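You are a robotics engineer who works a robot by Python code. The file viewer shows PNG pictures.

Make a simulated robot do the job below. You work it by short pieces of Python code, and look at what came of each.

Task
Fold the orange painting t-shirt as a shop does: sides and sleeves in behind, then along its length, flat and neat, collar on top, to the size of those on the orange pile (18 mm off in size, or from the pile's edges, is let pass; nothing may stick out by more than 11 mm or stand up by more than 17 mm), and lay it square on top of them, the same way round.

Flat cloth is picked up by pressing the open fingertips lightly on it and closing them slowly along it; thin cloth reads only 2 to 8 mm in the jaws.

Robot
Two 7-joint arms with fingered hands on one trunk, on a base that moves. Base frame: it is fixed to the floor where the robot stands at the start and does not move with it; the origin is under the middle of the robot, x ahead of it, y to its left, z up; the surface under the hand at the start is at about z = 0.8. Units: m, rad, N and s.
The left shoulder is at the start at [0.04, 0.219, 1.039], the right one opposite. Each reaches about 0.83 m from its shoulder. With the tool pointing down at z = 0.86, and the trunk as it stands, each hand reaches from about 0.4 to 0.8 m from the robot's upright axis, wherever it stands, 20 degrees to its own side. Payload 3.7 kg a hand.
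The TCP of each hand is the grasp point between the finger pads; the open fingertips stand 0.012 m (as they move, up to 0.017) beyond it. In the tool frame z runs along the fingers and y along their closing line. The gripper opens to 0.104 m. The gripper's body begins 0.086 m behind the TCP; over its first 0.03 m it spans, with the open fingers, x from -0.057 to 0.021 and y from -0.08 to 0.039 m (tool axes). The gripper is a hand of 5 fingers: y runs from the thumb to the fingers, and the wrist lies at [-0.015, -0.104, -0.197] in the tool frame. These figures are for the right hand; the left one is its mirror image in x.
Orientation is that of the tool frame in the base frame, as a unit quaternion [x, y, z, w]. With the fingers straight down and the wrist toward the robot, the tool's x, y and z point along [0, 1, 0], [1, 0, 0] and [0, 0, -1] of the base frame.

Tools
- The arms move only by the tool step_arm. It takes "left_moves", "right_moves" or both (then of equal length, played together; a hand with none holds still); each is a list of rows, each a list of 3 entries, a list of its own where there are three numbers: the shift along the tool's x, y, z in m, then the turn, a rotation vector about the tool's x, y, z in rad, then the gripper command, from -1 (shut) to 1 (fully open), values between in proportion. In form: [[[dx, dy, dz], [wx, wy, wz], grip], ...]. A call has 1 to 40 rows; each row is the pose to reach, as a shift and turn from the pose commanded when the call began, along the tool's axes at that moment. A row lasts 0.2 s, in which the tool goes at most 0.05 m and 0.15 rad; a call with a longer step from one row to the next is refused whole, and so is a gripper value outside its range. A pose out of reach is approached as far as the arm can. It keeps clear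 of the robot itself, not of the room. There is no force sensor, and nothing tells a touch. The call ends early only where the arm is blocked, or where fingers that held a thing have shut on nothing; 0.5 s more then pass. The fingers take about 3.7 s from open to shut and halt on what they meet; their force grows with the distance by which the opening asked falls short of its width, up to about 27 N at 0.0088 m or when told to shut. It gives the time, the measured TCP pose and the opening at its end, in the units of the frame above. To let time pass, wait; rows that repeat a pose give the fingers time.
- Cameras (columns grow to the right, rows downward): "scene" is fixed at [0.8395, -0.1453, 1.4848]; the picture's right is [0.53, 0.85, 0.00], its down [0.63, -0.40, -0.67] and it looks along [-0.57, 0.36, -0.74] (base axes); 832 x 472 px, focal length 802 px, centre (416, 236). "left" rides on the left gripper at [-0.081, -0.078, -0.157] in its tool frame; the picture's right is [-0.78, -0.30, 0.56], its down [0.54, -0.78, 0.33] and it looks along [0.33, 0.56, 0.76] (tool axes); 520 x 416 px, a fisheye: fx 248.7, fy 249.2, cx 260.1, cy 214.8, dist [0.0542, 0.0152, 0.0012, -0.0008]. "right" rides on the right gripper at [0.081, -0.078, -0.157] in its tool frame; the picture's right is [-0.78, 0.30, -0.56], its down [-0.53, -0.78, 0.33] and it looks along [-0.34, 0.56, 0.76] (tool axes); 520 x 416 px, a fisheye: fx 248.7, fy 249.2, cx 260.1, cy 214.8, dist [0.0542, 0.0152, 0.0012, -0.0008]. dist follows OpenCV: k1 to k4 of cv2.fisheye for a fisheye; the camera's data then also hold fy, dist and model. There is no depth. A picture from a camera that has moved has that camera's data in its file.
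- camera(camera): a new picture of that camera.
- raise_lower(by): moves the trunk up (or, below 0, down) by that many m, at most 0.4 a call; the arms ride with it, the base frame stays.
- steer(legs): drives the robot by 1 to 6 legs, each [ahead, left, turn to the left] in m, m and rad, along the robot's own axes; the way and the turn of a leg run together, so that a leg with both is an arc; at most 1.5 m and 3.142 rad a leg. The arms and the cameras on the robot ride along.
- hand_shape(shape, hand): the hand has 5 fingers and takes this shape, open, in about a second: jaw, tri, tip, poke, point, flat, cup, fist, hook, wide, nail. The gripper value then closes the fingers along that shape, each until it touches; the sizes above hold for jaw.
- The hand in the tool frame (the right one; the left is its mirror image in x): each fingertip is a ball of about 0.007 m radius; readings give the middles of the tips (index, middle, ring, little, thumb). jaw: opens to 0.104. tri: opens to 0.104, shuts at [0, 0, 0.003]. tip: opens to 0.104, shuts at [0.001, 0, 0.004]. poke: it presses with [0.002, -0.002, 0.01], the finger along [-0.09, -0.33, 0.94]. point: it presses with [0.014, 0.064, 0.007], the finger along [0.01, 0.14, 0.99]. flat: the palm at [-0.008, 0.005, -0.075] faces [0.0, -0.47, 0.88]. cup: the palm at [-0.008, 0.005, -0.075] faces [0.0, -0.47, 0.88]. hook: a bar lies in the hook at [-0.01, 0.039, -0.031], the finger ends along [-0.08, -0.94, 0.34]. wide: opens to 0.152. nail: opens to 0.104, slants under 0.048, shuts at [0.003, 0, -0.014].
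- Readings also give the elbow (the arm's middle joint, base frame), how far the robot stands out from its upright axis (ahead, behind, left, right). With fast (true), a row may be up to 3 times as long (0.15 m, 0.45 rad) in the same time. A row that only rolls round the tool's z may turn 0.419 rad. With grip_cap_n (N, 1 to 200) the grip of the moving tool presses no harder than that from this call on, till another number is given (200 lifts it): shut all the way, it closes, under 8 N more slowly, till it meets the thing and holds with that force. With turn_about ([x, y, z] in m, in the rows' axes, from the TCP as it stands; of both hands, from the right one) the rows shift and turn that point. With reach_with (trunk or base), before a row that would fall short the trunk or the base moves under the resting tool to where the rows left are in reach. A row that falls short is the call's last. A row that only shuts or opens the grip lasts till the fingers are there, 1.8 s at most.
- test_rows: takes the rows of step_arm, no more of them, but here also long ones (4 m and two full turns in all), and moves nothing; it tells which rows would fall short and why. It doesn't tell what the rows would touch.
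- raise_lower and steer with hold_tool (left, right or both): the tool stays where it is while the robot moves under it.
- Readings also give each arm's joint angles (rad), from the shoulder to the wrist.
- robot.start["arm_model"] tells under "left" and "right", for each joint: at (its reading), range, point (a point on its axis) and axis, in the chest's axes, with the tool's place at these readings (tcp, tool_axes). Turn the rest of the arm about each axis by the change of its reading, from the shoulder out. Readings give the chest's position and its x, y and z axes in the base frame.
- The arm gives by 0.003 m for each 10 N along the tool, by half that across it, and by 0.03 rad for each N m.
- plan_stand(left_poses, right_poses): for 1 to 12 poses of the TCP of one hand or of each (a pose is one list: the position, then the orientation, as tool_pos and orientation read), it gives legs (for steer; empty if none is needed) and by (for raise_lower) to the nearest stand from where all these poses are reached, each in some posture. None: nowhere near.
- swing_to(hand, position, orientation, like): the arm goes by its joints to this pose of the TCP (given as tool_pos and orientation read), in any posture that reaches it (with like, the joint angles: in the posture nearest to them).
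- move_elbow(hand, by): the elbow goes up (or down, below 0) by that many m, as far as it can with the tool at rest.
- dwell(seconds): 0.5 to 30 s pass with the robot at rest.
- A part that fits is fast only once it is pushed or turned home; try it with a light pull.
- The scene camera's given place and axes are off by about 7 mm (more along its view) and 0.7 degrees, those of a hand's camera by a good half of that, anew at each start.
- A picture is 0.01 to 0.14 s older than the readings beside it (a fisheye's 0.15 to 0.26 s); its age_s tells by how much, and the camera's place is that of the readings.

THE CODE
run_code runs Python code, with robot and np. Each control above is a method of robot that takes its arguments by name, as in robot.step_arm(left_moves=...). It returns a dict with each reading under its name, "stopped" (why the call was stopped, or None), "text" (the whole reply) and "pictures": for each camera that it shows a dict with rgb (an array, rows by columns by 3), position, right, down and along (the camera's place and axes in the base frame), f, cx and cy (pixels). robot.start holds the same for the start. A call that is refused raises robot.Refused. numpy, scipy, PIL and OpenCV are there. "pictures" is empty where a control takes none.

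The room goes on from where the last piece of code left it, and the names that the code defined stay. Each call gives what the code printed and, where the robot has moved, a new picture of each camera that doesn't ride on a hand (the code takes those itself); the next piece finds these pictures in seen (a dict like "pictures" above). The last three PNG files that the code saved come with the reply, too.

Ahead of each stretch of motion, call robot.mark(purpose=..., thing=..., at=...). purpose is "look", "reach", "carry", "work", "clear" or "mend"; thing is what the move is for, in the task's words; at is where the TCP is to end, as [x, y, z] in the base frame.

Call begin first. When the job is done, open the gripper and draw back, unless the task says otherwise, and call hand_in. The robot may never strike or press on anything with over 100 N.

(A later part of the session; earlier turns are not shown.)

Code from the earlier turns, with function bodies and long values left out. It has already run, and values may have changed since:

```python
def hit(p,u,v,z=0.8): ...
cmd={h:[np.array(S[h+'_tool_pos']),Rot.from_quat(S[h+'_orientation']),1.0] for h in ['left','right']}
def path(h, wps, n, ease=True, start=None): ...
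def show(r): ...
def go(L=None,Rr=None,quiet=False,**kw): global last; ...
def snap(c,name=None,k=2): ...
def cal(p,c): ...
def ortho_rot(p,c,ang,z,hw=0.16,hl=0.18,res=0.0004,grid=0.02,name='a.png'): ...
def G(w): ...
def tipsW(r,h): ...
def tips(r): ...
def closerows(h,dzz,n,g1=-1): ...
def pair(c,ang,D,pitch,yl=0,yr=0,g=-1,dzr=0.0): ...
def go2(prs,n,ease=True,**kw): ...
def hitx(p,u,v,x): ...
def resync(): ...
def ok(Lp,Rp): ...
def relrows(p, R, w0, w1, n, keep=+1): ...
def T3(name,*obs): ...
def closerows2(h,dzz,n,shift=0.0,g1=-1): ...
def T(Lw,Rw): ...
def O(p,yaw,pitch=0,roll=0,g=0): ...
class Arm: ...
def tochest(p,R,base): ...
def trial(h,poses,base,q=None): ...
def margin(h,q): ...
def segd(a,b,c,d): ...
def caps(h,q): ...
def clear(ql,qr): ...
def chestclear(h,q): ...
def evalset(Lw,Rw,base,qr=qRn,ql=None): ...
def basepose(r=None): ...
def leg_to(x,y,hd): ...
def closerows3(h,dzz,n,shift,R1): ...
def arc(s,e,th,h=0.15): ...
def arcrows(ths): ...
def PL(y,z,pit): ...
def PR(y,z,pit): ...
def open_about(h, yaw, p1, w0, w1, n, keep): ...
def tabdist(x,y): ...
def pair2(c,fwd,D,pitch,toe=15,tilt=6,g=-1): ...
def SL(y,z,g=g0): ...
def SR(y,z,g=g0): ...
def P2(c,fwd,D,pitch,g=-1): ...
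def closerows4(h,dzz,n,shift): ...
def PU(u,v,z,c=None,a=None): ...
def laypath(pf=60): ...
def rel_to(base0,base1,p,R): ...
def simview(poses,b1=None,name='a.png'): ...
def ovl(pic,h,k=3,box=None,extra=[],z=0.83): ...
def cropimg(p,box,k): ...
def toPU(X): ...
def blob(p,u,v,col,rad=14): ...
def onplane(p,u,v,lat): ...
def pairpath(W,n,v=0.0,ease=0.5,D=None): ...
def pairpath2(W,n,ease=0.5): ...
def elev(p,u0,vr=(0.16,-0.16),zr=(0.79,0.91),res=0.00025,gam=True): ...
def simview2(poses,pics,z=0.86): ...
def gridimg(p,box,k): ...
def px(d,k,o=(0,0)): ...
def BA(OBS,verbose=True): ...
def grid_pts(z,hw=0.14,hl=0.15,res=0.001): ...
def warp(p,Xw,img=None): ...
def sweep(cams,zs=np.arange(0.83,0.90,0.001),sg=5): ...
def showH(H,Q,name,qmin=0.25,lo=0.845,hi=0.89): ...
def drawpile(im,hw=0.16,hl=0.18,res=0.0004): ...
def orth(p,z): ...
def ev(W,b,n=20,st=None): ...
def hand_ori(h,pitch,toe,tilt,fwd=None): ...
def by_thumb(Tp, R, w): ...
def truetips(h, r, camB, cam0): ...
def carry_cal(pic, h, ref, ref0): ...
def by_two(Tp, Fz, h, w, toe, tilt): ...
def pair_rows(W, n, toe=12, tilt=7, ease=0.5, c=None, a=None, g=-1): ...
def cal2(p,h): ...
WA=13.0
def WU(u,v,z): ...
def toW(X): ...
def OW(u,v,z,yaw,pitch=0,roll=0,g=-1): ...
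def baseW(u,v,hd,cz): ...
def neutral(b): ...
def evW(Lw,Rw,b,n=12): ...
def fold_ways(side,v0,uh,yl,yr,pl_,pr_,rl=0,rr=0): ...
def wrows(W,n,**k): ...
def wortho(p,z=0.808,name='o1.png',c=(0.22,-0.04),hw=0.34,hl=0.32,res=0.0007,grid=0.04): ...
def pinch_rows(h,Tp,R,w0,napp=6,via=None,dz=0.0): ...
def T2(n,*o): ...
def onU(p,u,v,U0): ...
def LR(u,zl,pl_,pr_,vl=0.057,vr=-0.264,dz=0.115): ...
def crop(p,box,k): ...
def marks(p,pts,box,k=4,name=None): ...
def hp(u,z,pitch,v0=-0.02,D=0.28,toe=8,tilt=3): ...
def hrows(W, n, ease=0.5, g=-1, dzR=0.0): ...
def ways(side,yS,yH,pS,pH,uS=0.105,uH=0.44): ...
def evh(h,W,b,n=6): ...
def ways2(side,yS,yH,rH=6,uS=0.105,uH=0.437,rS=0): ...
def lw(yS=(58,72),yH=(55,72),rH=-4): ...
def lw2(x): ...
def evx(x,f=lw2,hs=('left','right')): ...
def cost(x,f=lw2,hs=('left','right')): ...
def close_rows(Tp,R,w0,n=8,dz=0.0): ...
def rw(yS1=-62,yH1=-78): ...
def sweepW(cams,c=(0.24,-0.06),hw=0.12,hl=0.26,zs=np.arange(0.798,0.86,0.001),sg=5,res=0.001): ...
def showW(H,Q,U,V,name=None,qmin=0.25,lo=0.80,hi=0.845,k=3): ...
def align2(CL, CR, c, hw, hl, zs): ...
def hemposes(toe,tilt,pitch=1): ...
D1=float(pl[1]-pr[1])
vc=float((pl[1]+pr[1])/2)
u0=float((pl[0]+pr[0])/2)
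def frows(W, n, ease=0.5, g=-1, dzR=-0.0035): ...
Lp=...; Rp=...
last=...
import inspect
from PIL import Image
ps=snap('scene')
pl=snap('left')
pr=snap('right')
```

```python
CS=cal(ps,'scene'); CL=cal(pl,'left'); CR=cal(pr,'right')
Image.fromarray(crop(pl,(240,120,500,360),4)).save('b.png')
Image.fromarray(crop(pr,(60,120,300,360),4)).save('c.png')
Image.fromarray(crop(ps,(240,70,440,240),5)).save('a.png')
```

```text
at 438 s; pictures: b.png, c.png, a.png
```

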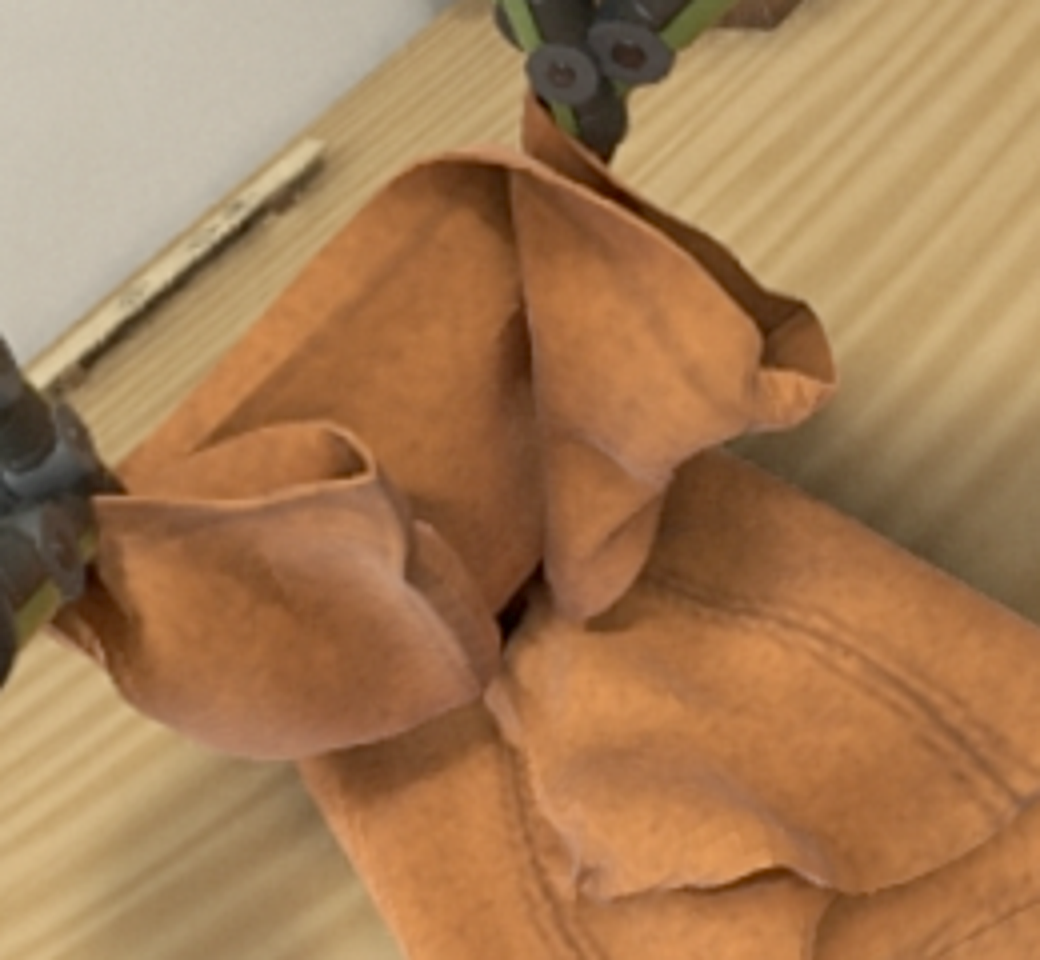

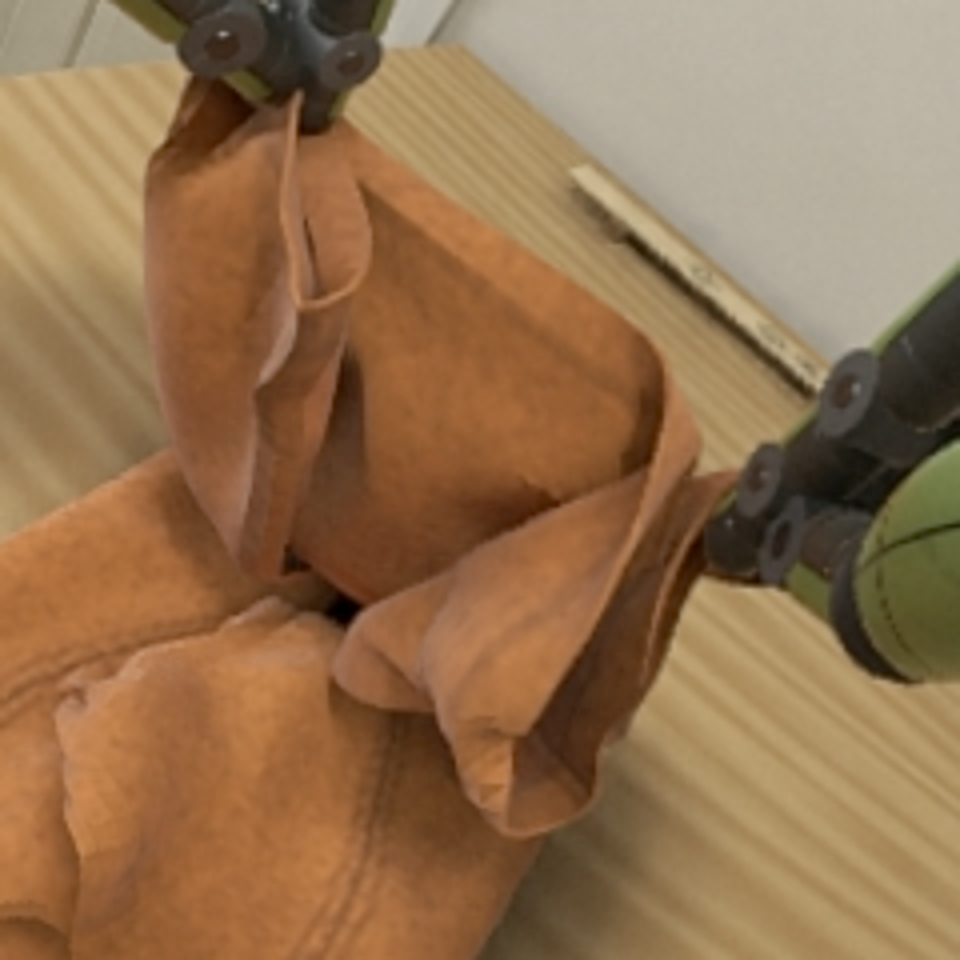

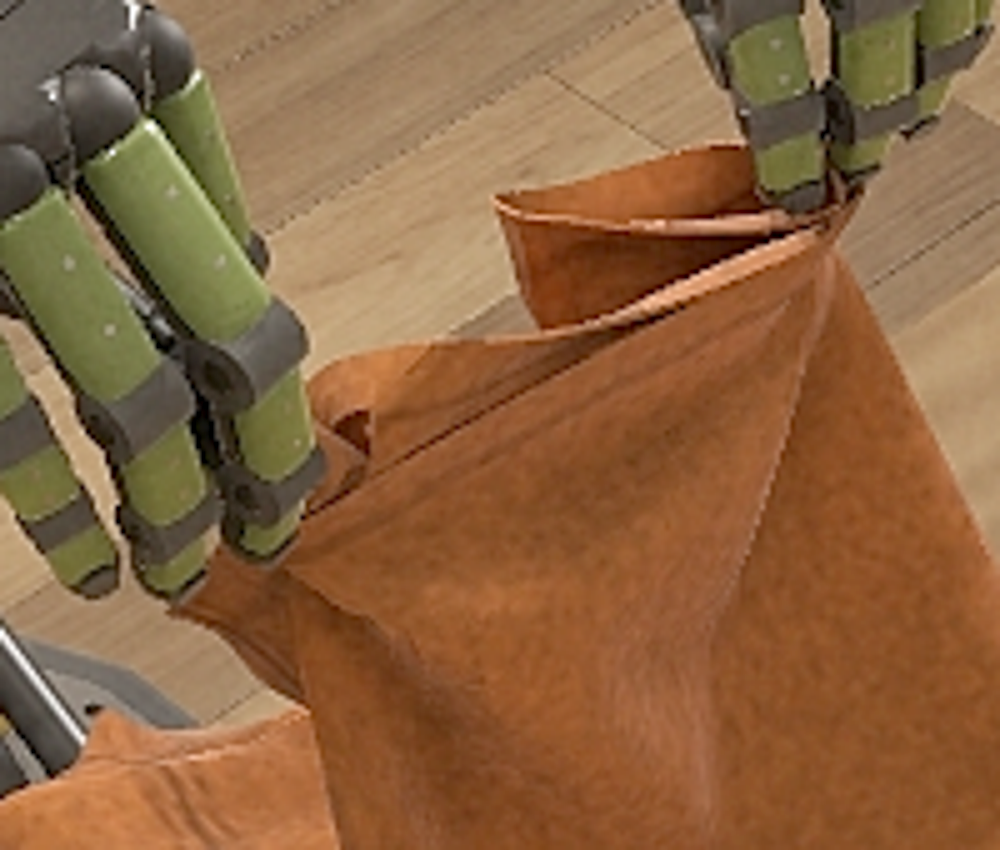

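```python
def Lq(x,y): return (CL,240+x/4-0.5,120+y/4-0.5)
def Rq(x,y): return (CR,60+x/4-0.5,120+y/4-0.5)
def Sq(x,y): return (CS,240+x/5-0.5,70+y/5-0.5)
T2('left flap tip',Lq(375,478),Rq(300,305),Sq(497,200))
T2('left flap kink',Lq(405,580),Rq(262,385))
T2('left flap low',Lq(485,690),Rq(240,570))
T2('right flap seam/hem',Lq(758,370),Rq(515,738))
T2('right flap tip',Lq(832,385),Rq(510,835))
T2('right flap kink',Lq(668,480),Rq(425,660))
T2('right flap low',Lq(585,618),Rq(335,675))
T2('inner layer corner',Lq(512,170),Rq(645,470))
T2('drawer handle',(CL,955/2,770/2),(CR,112/2,800/2))
T2('apexR',(CS,200+318/2,60+578/2),(CS,200+318/2,60+578/2+0.01)) if False else None
for z in (0.81,0.82,0.83):
    print(z,toW(hit(CS,359,349,z)).round(3),toW(hit(CS,478,254,z)).round(3))
```

```text
left flap tip [ 0.047 -0.035  0.972] [0.002 0.003 0.   ]
left flap kink [ 0.06  -0.029  0.939] [0.002 0.002]
left flap low [ 0.096 -0.031  0.853] [0.004 0.004]
right flap seam/hem [ 0.049 -0.112  0.924] [0.002 0.002]
right flap tip [ 0.04  -0.122  0.913] [0.004 0.004]
right flap kink [ 0.063 -0.088  0.908] [0.001 0.001]
right flap low [ 0.106 -0.068  0.835] [0.004 0.004]
inner layer corner [ 0.076 -0.097  0.978] [0.006 0.006]
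drawer handle [-0.021 -0.069  0.707] [0.002 0.002]
0.81 [ 0.188 -0.149  0.81 ] [0.19  0.031 0.81 ]
0.82 [ 0.194 -0.153  0.82 ] [0.195 0.024 0.82 ]
0.83 [ 0.199 -0.158  0.83 ] [0.201 0.017 0.83 ]
at 438 s; pictures: none, as the robot has not moved
```

```python
robot.mark(purpose='work',thing='orange t-shirt: fold the hem up to the shoulders',at=[float(x) for x in WU(0.02,-0.047,0.905)])
W=[[0.0785,-0.0564,0.9795,30,14,9,0.142],[0.045,-0.051,0.947,39,16,10,0.133],[0.02,-0.047,0.905,47,17,10.5,0.128]]
Lp,Rp=frows(W,9)
b=baseW(-0.486,-0.061,0.35,1.045)
print(evW([Lp[0],Lp[4],Lp[-1]],[Rp[0],Rp[4],Rp[-1]],b))
if ok(Lp,Rp):
    r=go(Lp,Rp)
    ps=snap('scene'); pl=snap('left'); pr=snap('right')
    CS=cal(ps,'scene'); CL=cal(pl,'left'); CR=cal(pr,'right')
    Image.fromarray(crop(ps,(200,120,520,400),3)).save('a.png')
    Image.fromarray(crop(pl,(200,100,520,400),3)).save('b.png')
    Image.fromarray(crop(pr,(0,100,320,400),3)).save('c.png')
```

```text
(np.float64(3.560206369790735e-05), np.float64(0.21566679375311004), np.float64(0.02385715531932743), np.float64(0.14735937710955727))
left [0.2231 0.1801 0.905 ] err [ 0.0012  0.0006 -0.    ] [ 0.001 -0.005  0.002] w 0.0 elbow [-0.1099, 0.4822, 0.9739]
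right [0.2519 0.0553 0.9012] err [ 0.0012  0.0005 -0.0003] [-0.004  0.001  0.002] w 0.0 elbow [0.1219, -0.345, 1.043]
t 441.2 stopped None chest [-0.2543, -0.0073, 1.045]
at 442 s; pictures: scene, a.png, b.png, c.png
```

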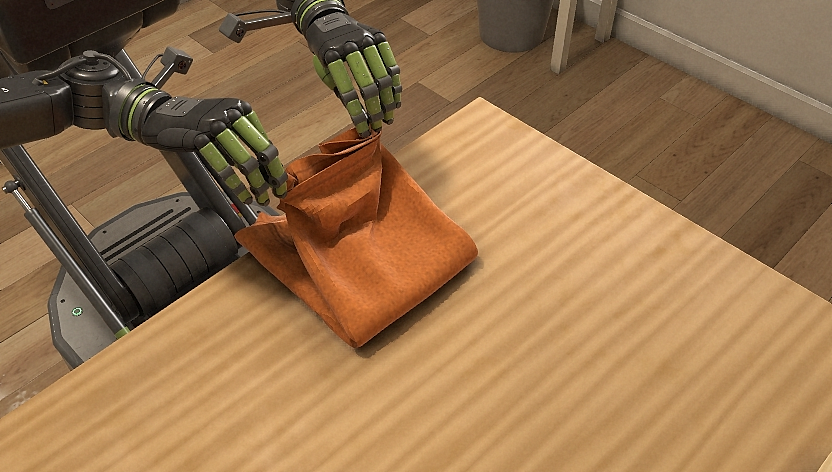

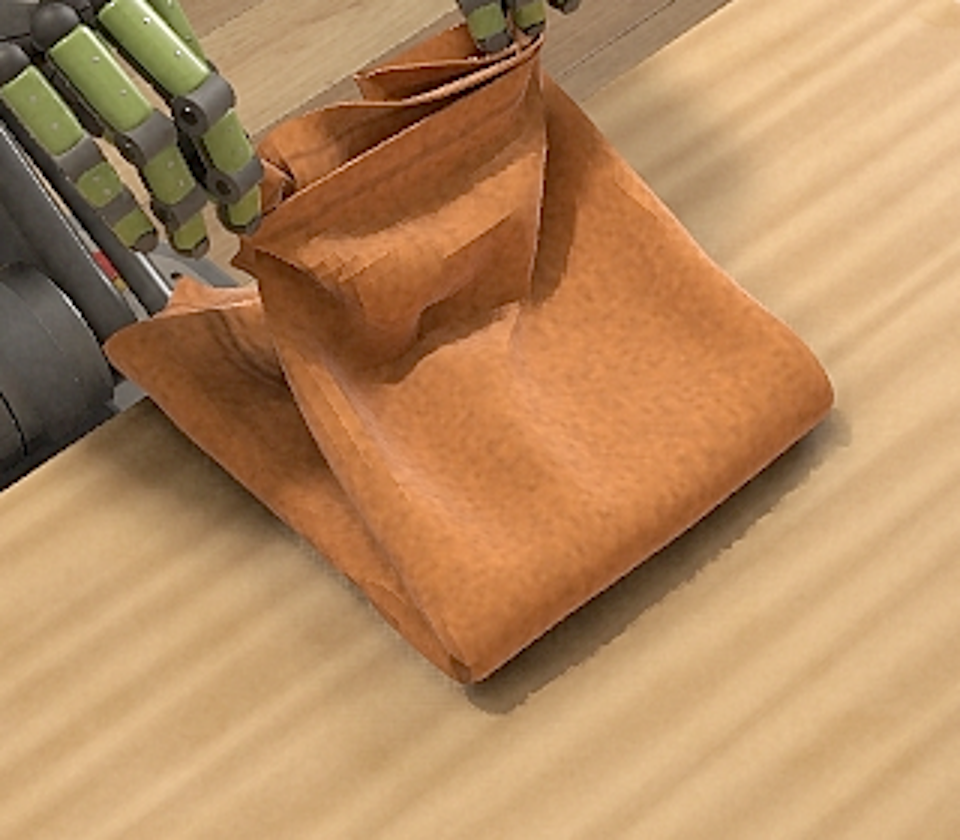

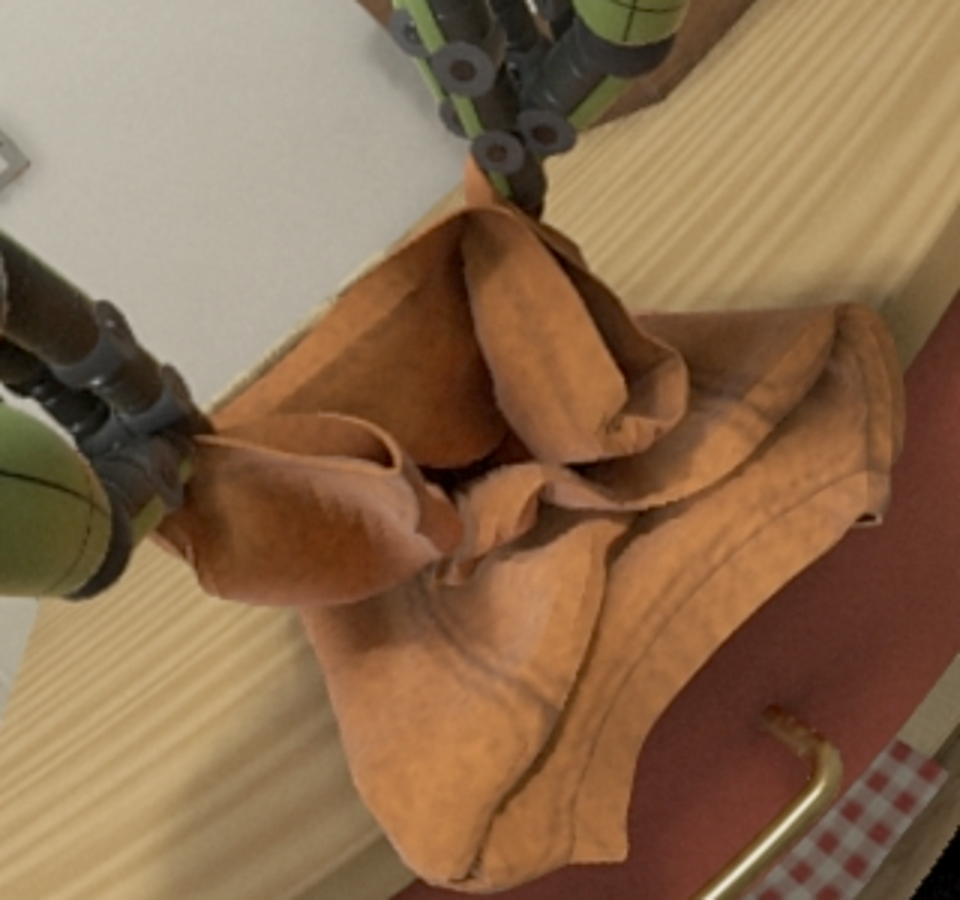

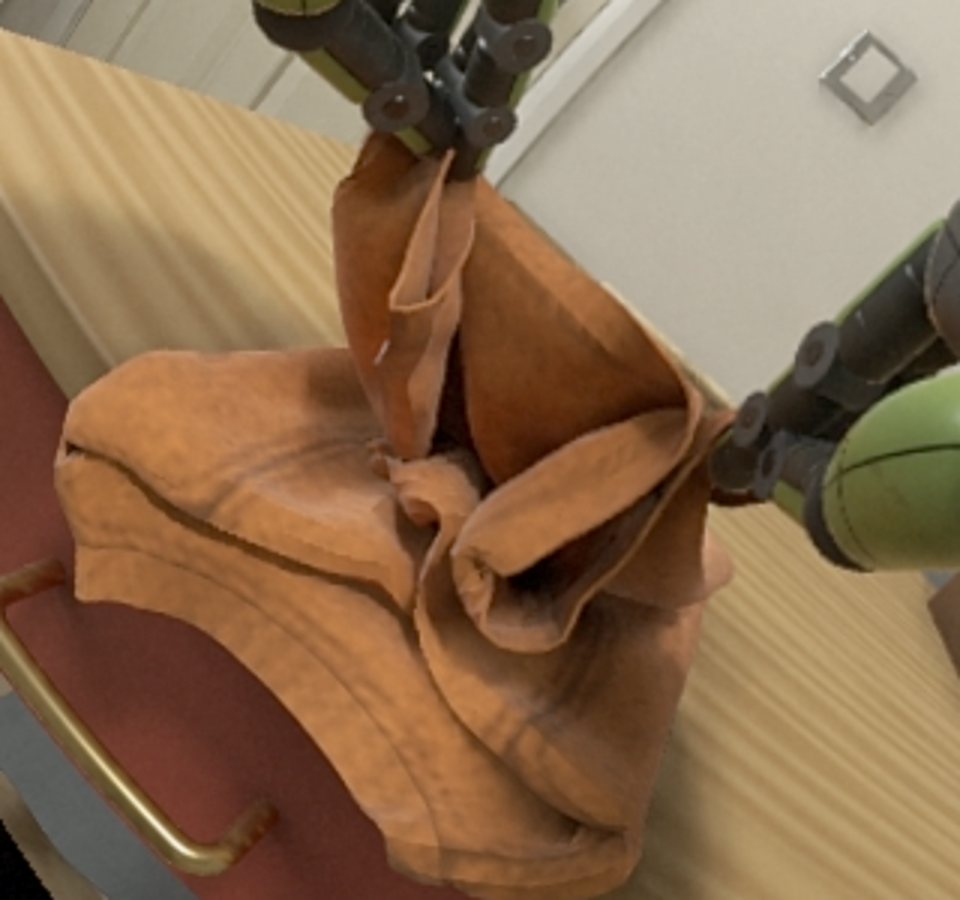

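```python
def Lq(x,y): return (CL,200+x/3-0.5,100+y/3-0.5)
def Rq(x,y): return (CR,0+x/3-0.5,100+y/3-0.5)
def Sq(x,y): return (CS,200+x/3-0.5,120+y/3-0.5)
T2('left flap tip',Lq(398,468),Rq(390,308),Sq(357,75))
T2('right flap seam/hem',Lq(625,400),Rq(505,578))
T2('right flap tip',Lq(685,410),Rq(540,650))
T2('right flap in',Lq(560,460),Rq(455,560))
T2('collar tip L',Lq(627,860),Rq(77,597))
T2('collar tip R',Lq(880,520),Rq(388,865))
T2('shoulder L',Lq(455,878),Rq(67,448))
T2('shoulder R',Lq(838,310),Rq(628,835))
T2('cuff arch',Lq(545,478),Rq(440,515))
T2('handle end R',Lq(778,715),Rq(262,815))
T2('handle bend R',Lq(828,768),Rq(205,862))
for z in (0.81,0.82,0.83):
    print(z,toW(hit(CS,200+472/3,120+682/3,z)).round(3),toW(hit(CS,200+833/3,120+400/3,z)).round(3))
```

```text
left flap tip [-0.012 -0.021  0.88 ] [0.003 0.003 0.   ]
right flap seam/hem [ 0.002 -0.08   0.844] [0.003 0.003]
right flap tip [ 0.015 -0.099  0.822] [0. 0.]
right flap in [ 0.024 -0.064  0.828] [0.007 0.007]
collar tip L [-0.038 -0.003  0.769] [0.003 0.003]
collar tip R [-0.04  -0.104  0.788] [0.004 0.004]
shoulder L [-0.021  0.034  0.783] [0.004 0.004]
shoulder R [-0.013 -0.144  0.819] [0.004 0.004]
cuff arch [ 0.018 -0.054  0.835] [0.004 0.004]
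handle end R [ 0.001 -0.069  0.712] [0.004 0.004]
handle bend R [-0.02  -0.067  0.703] [0.004 0.004]
0.81 [ 0.186 -0.149  0.81 ] [0.189 0.031 0.81 ]
0.82 [ 0.191 -0.153  0.82 ] [0.194 0.024 0.82 ]
0.83 [ 0.197 -0.157  0.83 ] [0.2   0.017 0.83 ]
at 442 s; pictures: none, as the robot has not moved
```

```python
robot.mark(purpose='work',thing='orange t-shirt: lay the hem on the shoulders',at=[float(x) for x in WU(-0.018,-0.057,0.848)])
W=[[0.02,-0.047,0.905,47,17,10.5,0.128],[-0.003,-0.050,0.882,52,16,10,0.133],[-0.018,-0.057,0.848,56,14,9,0.143]]
Lp,Rp=frows(W,7)
print(evW([Lp[0],Lp[3],Lp[-1]],[Rp[0],Rp[3],Rp[-1]],b))
def three():
    global ps,pl,pr,CS,CL,CR
    ps=snap('scene'); pl=snap('left'); pr=snap('right')
    CS=cal(ps,'scene'); CL=cal(pl,'left'); CR=cal(pr,'right')
    Image.fromarray(crop(ps,(200,120,520,400),3)).save('a.png')
    Image.fromarray(crop(pl,(200,100,520,400),3)).save('b.png')
    Image.fromarray(crop(pr,(0,100,320,400),3)).save('c.png')
if ok(Lp,Rp):
    r=go(Lp,Rp); three()
```

```text
(np.float64(4.5682168678415095e-05), np.float64(0.1801050133526103), np.float64(0.024218377004780967), np.float64(0.10091171841056296))
left [0.1863 0.1683 0.8469] err [ 0.0009 -0.0002 -0.0011] [ 0.002  0.001 -0.003] w 0.0 elbow [-0.126, 0.4661, 0.9109]
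right [0.2186 0.0299 0.8437] err [ 0.001   0.0007 -0.0008] [-0.005  0.001  0.001] w 0.0 elbow [0.1159, -0.3419, 0.982]
t 444.2 stopped None chest [-0.2545, -0.0075, 1.045]
at 445 s; pictures: scene, a.png, b.png, c.png
```

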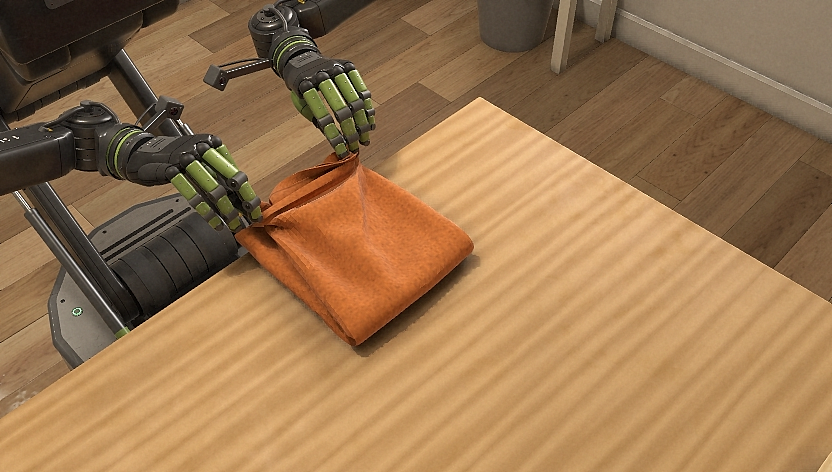

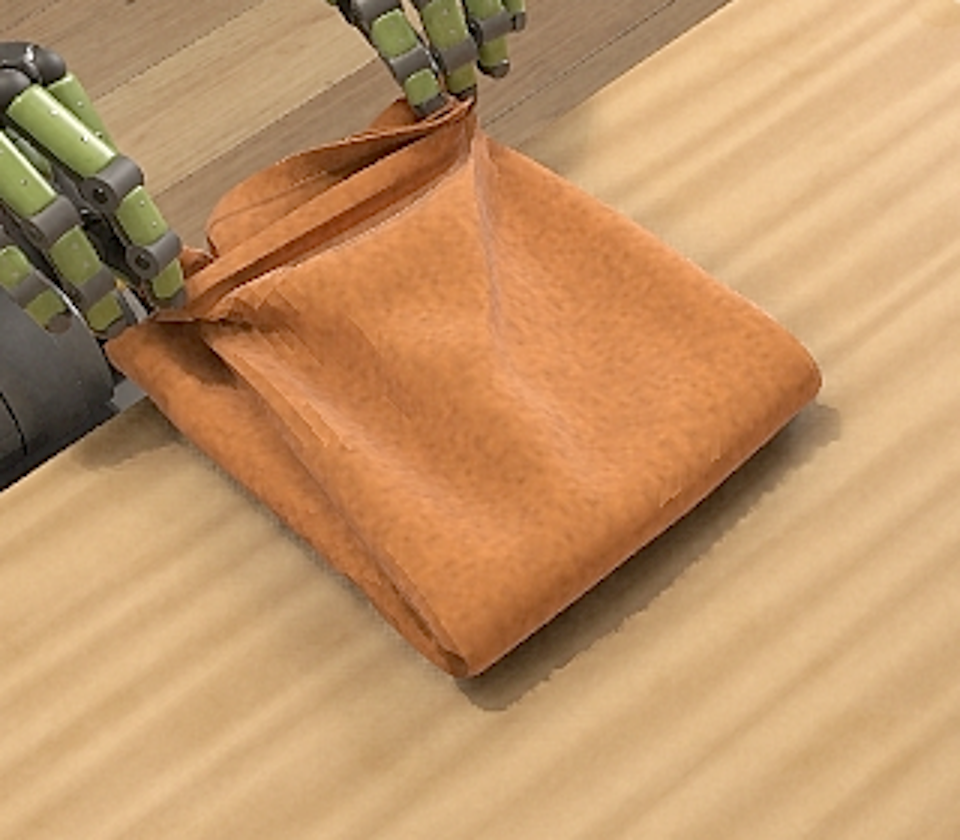

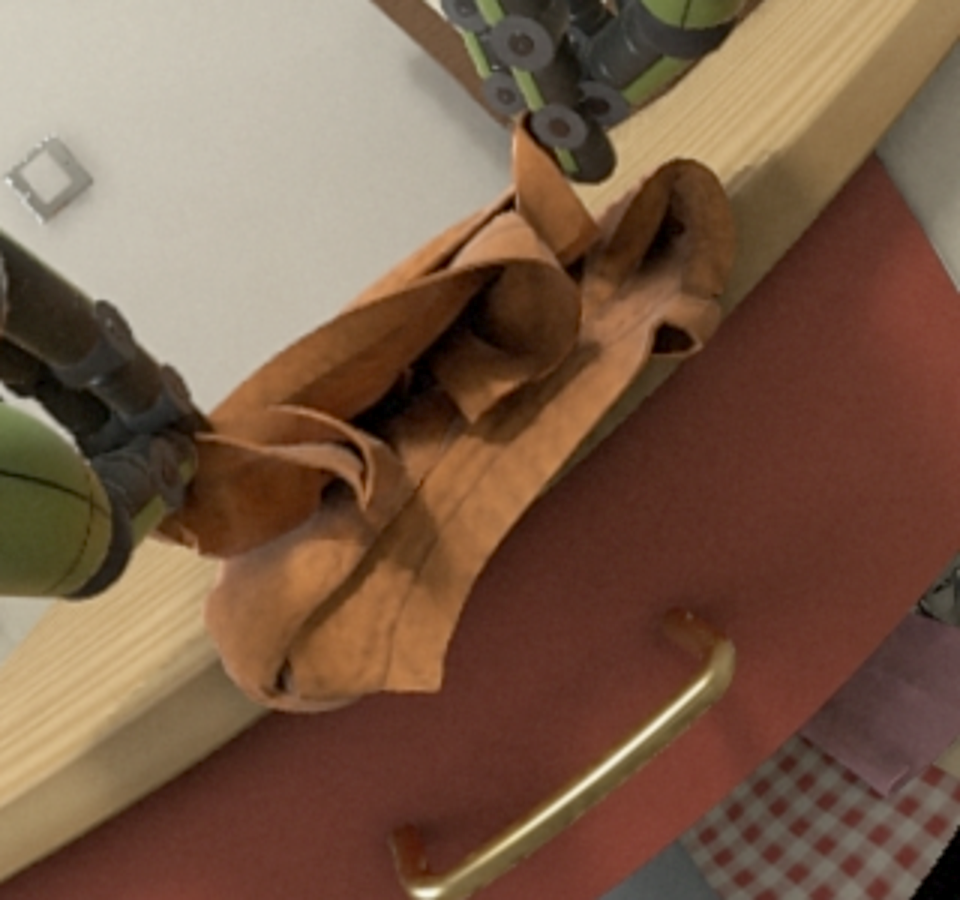

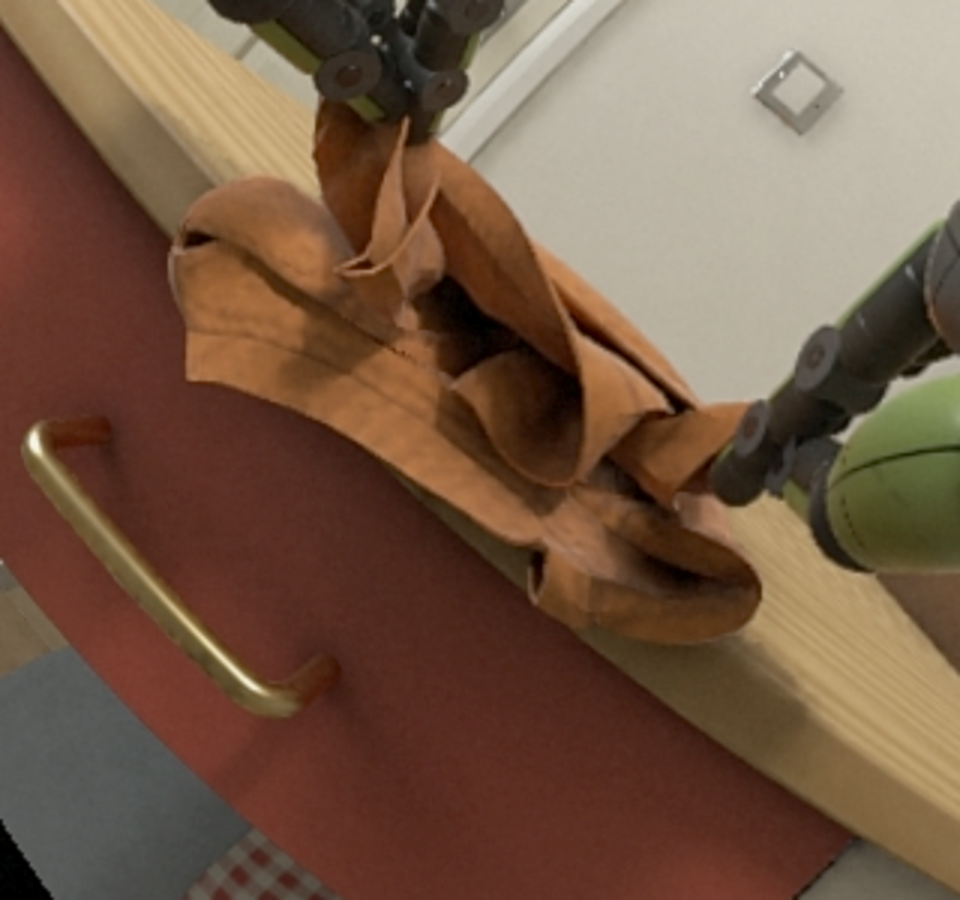

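```python
T2('left flap tip',Lq(368,503),Rq(337,268))
T2('inner hem front',Lq(505,262),Rq(572,330),Sq(240,190))
T2('inner corner R',Lq(510,213),Rq(668,408))
T2('flap seam',Lq(470,420),Rq(452,385))
T2('flap roll',Lq(578,310),Rq(575,482))
T2('collar tip L',Lq(440,690),Rq(188,378))
T2('collar tip R',Lq(697,345),Rq(533,600))
T2('shoulder L',Lq(285,680),Rq(197,238))
T2('shoulder R',Lq(690,160),Rq(760,600))
T2('front hem R',Lq(595,240),Rq(672,505))
for z in (0.81,0.82,0.83):
    print(z,toW(hit(CS,200+472/3,120+678/3,z)).round(3),toW(hit(CS,200+820/3,120+380/3,z)).round(3))
_=wortho(CS,0.825,'a.png',c=(0.07,-0.06),hw=0.16,hl=0.17,res=0.0004,grid=0.02)
```

```text
left flap tip [-0.037 -0.018  0.817] [0.002 0.002]
inner hem front [-0.033 -0.073  0.84 ] [0.005 0.002 0.004]
inner corner R [-0.001 -0.1    0.842] [0.003 0.003]
flap seam [-0.01  -0.052  0.809] [0.003 0.003]
flap roll [-0.011 -0.093  0.811] [0.003 0.003]
collar tip L [-0.038 -0.003  0.769] [0.003 0.003]
collar tip R [-0.036 -0.104  0.789] [0.004 0.004]
shoulder L [-0.027  0.026  0.792] [0.002 0.002]
shoulder R [-0.008 -0.152  0.818] [0.004 0.004]
front hem R [ 0.007 -0.119  0.819] [0.002 0.002]
0.81 [ 0.185 -0.148  0.81 ] [0.179 0.035 0.81 ]
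0.82 [ 0.19  -0.152  0.82 ] [0.184 0.028 0.82 ]
0.83 [ 0.195 -0.156  0.83 ] [0.19  0.021 0.83 ]
at 445 s; pictures: a.png
```

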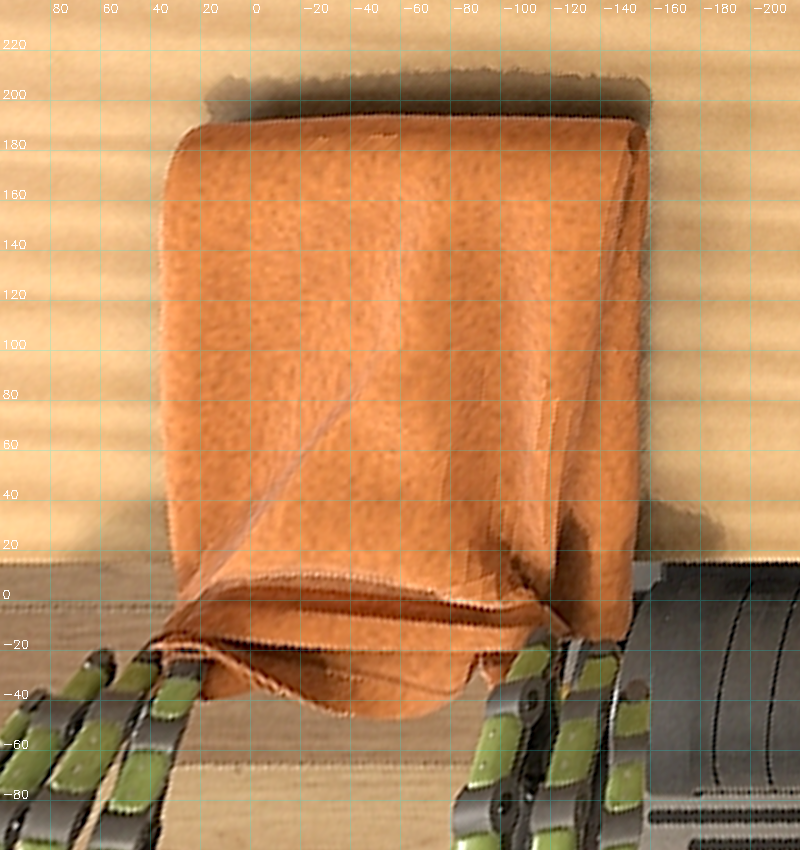

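```python
def RRo(pitch,toe,tilt): return pair2([0,0,0],WA,0.1,pitch,toe,tilt)[1][1]
def RLo(pitch,toe,tilt): return pair2([0,0,0],WA,0.1,pitch,toe,tilt)[0][1]
print(basepose(last) if 'basepose' in globals() else None, b)
def chk(Lp,Rp,b=None):
    b=b or basepose(last)
    ol=trial('left',Lp,b); orr=trial('right',Rp,b)
    e=max(a[1] for a in ol+orr); ml=min(margin('left',a[0]) for a in ol); mr=min(margin('right',a[0]) for a in orr)
    c=min(clear(a[0],b_[0]) for a,b_ in zip(ol,orr)); cc=min([chestclear('left',a[0]) for a in ol]+[chestclear('right',a[0]) for a in orr])
    return np.round([e,ml,mr,c,cc],3)
Lh=(WU(-0.02,0.014,0.836),RLo(56,14,9),-1)
for pitch in (60,68):
  for toe in (10,20):
    for tilt in (15,25,32):
        R_=RRo(pitch,toe,tilt)
        Wp=[by_thumb(WU(-0.05,-0.10,0.83),R_,0.05),by_thumb(WU(-0.045,-0.082,0.826),R_,0.05),by_thumb(WU(0.005,-0.07,0.826),R_,0.05)]
        Rp=path('right',Wp,10); Lp=path('left',[Lh],10)
        print(pitch,toe,tilt,chk(Lp,Rp),toW(Wp[-1][0]).round(3))
```

```text
(-0.254, -0.01, np.float64(13.349916626548183), 1.045) (np.float64(-0.2535840735846823), np.float64(-0.010355302559326533), 13.35, 1.045)
60 10 15 [ 0.     0.226  0.211 -0.025  0.085] [ 0.018 -0.065  0.856]
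60 10 25 [0.    0.226 0.211 0.003 0.097] [ 0.017 -0.066  0.856]
60 10 32 [0.    0.226 0.219 0.024 0.101] [ 0.017 -0.067  0.856]
60 20 15 [ 0.     0.226  0.2   -0.018  0.09 ] [ 0.016 -0.06   0.855]
60 20 25 [0.    0.226 0.21  0.013 0.1  ] [ 0.014 -0.061  0.856]
60 20 32 [0.    0.226 0.219 0.033 0.101] [ 0.013 -0.062  0.856]
68 10 15 [ 0.     0.226  0.228 -0.024  0.082] [ 0.013 -0.065  0.857]
68 10 25 [0.    0.226 0.228 0.004 0.095] [ 0.013 -0.066  0.857]
68 10 32 [0.    0.226 0.229 0.024 0.1  ] [ 0.012 -0.067  0.858]
68 20 15 [ 0.     0.226  0.222 -0.008  0.086] [ 0.012 -0.06   0.856]
68 20 25 [0.    0.226 0.227 0.017 0.097] [ 0.01  -0.061  0.857]
68 20 32 [0.    0.226 0.229 0.036 0.1  ] [ 0.009 -0.062  0.857]
at 445 s; pictures: none, as the robot has not moved
```

```python
R56=RRo(56,14,9); Rin=RRo(64,15,30)
p0=WU(-0.02,-0.1295,0.834)
T0=p0+R56.apply([0,-0.0075,0.0025])
Rp=[(0.5*(cmd['right'][0]+p0),R56,-1),(p0,R56,-1)]+[by_thumb(T0,R56,w) for w in (0.012,0.024,0.036)]
Rp+=path('right',[by_thumb(WU(-0.05,-0.122,0.832),RRo(59,14,16),0.045),by_thumb(WU(-0.058,-0.085,0.829),Rin,0.05)],6,start=Rp[-1])
Lp=path('left',[Lh],2)+[Lh]*(len(Rp)-2)
print(chk(Lp,Rp))
robot.mark(purpose='reach',thing='orange t-shirt: rolled inner hem layer at the right corner',at=[float(x) for x in Rp[-1][0]])
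if ok(Lp,Rp):
    r=go(Lp,Rp); three()
    print(toW(tipsW(r,'right')[4]).round(4))
```

```text
[0.    0.236 0.191 0.022 0.088]
left [0.184  0.1678 0.8354] err [ 0.0004  0.0003 -0.0006] [ 0.002  0.001 -0.003] w 0.0 elbow [-0.1259, 0.4639, 0.9072]
right [0.1761 0.071  0.8587] err [ 0.0008  0.0008 -0.0013] [-0.003 -0.002 -0.004] w 0.0488 elbow [0.112, -0.347, 0.975]
t 447.9 stopped None chest [-0.2547, -0.0075, 1.0446]
[-0.0571 -0.0846  0.8272]
at 449 s; pictures: scene, a.png, b.png, c.png
```

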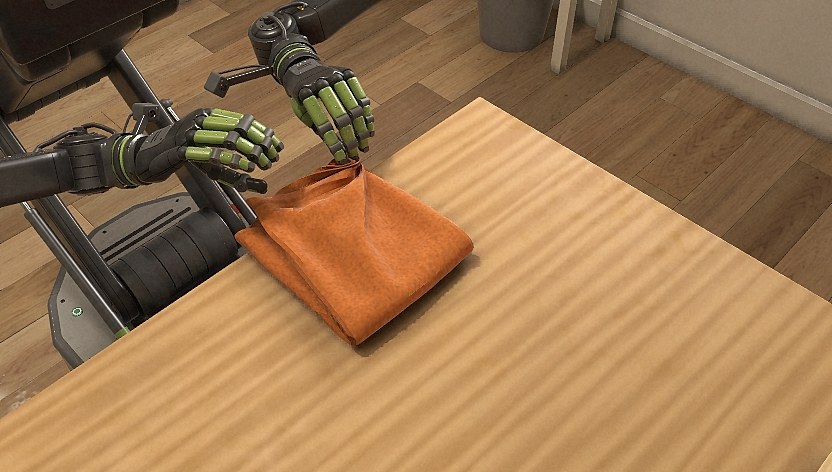

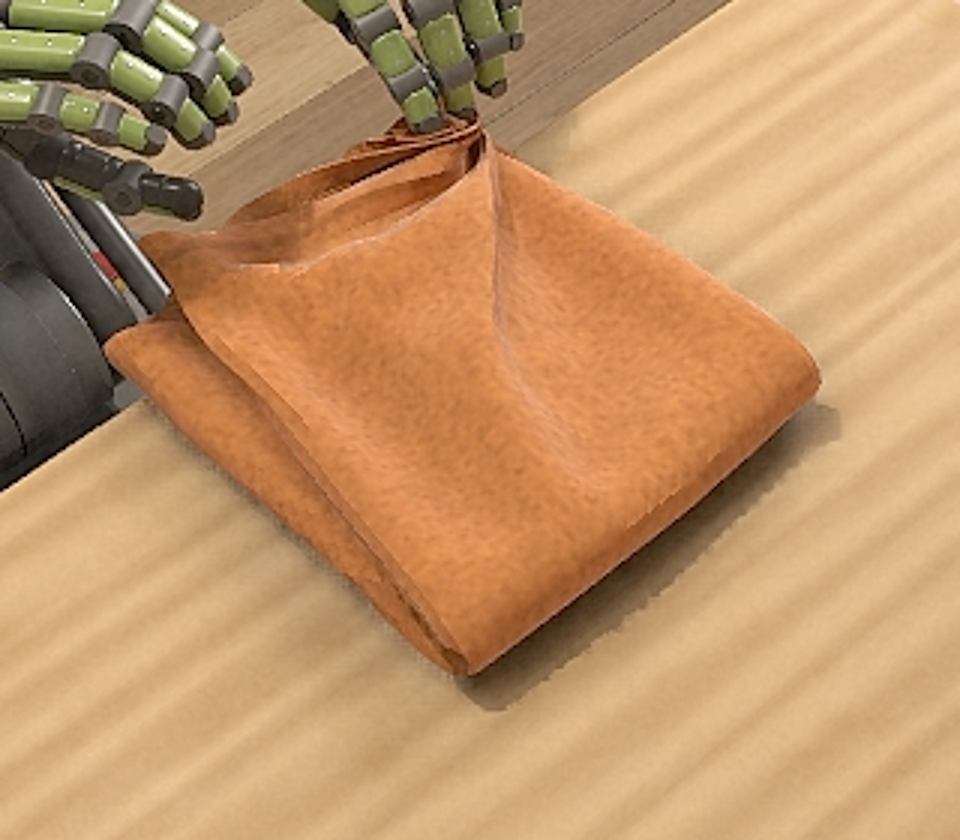

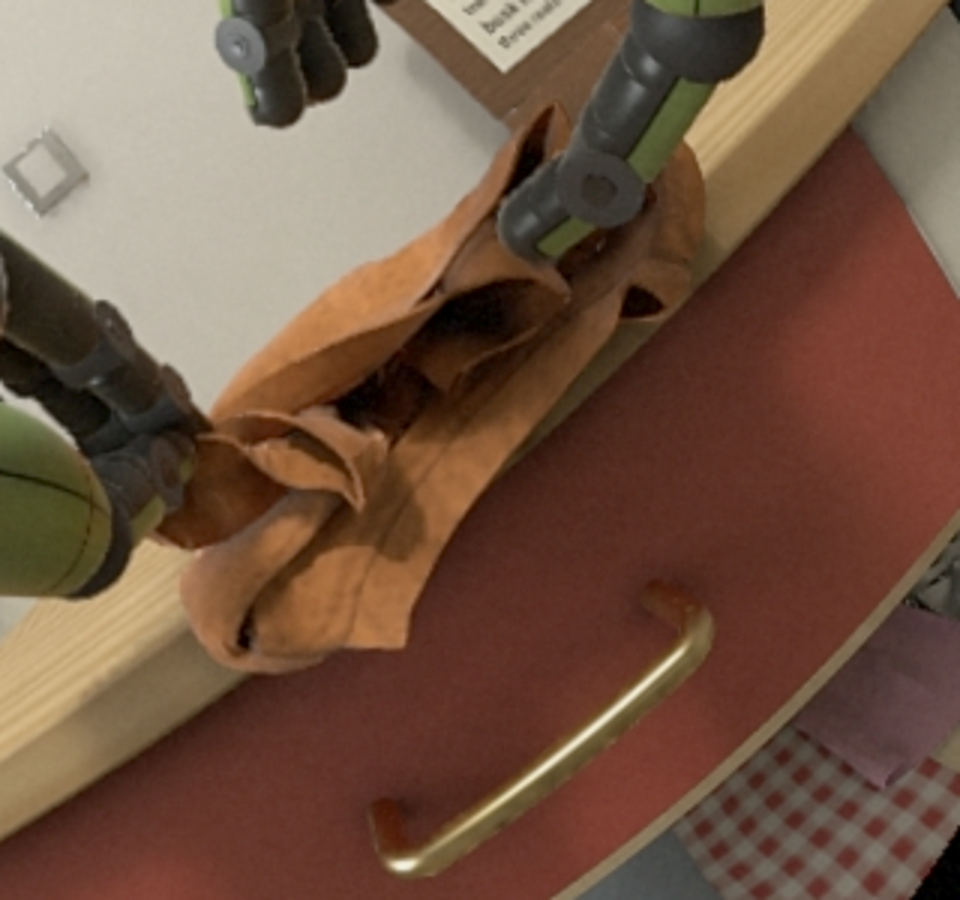

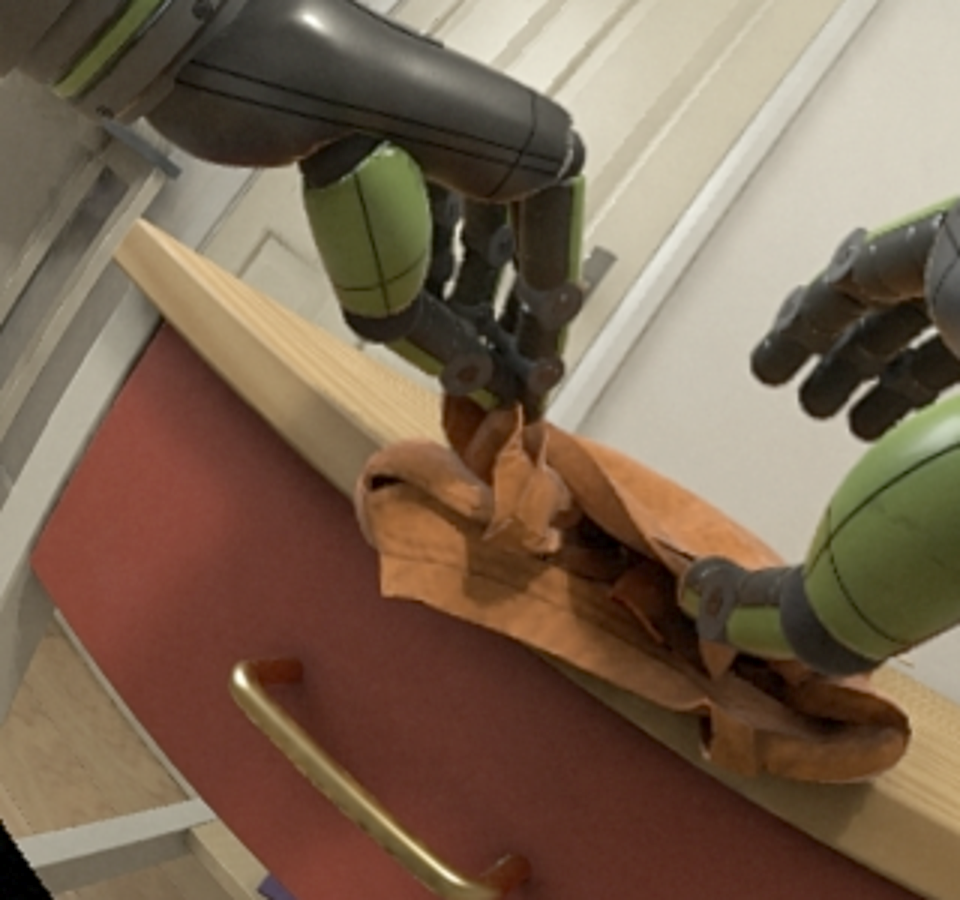

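```python
Image.fromarray(crop(pl,(290,120,450,270),6)).save('b.png')
Image.fromarray(crop(pr,(150,230,310,370),6)).save('c.png')
_=wortho(CS,0.83,'a.png',c=(0.07,-0.06),hw=0.16,hl=0.17,res=0.0004,grid=0.02)
T2('loop bottom R',Lq(570,297),Rq(715,678))
T2('kink',Lq(445,395),Rq(660,640))
T2('kink2',Lq(405,355),Rq(613,595))
T2('F corner',Lq(555,103),Sq(138,240))
T2('thumb',Lq(525,230),Rq(700,590),Sq(185,197))
```

```text
loop bottom R [-0.014 -0.093  0.804] [0.003 0.003]
kink [ 0.059 -0.061  0.791] [0.003 0.003]
kink2 [-0.006 -0.051  0.814] [0.01 0.01]
F corner [-0.03  -0.118  0.848] [0. 0.]
thumb [-0.053 -0.081  0.828] [0.004 0.004 0.001]
at 449 s; pictures: b.png, c.png, a.png
```

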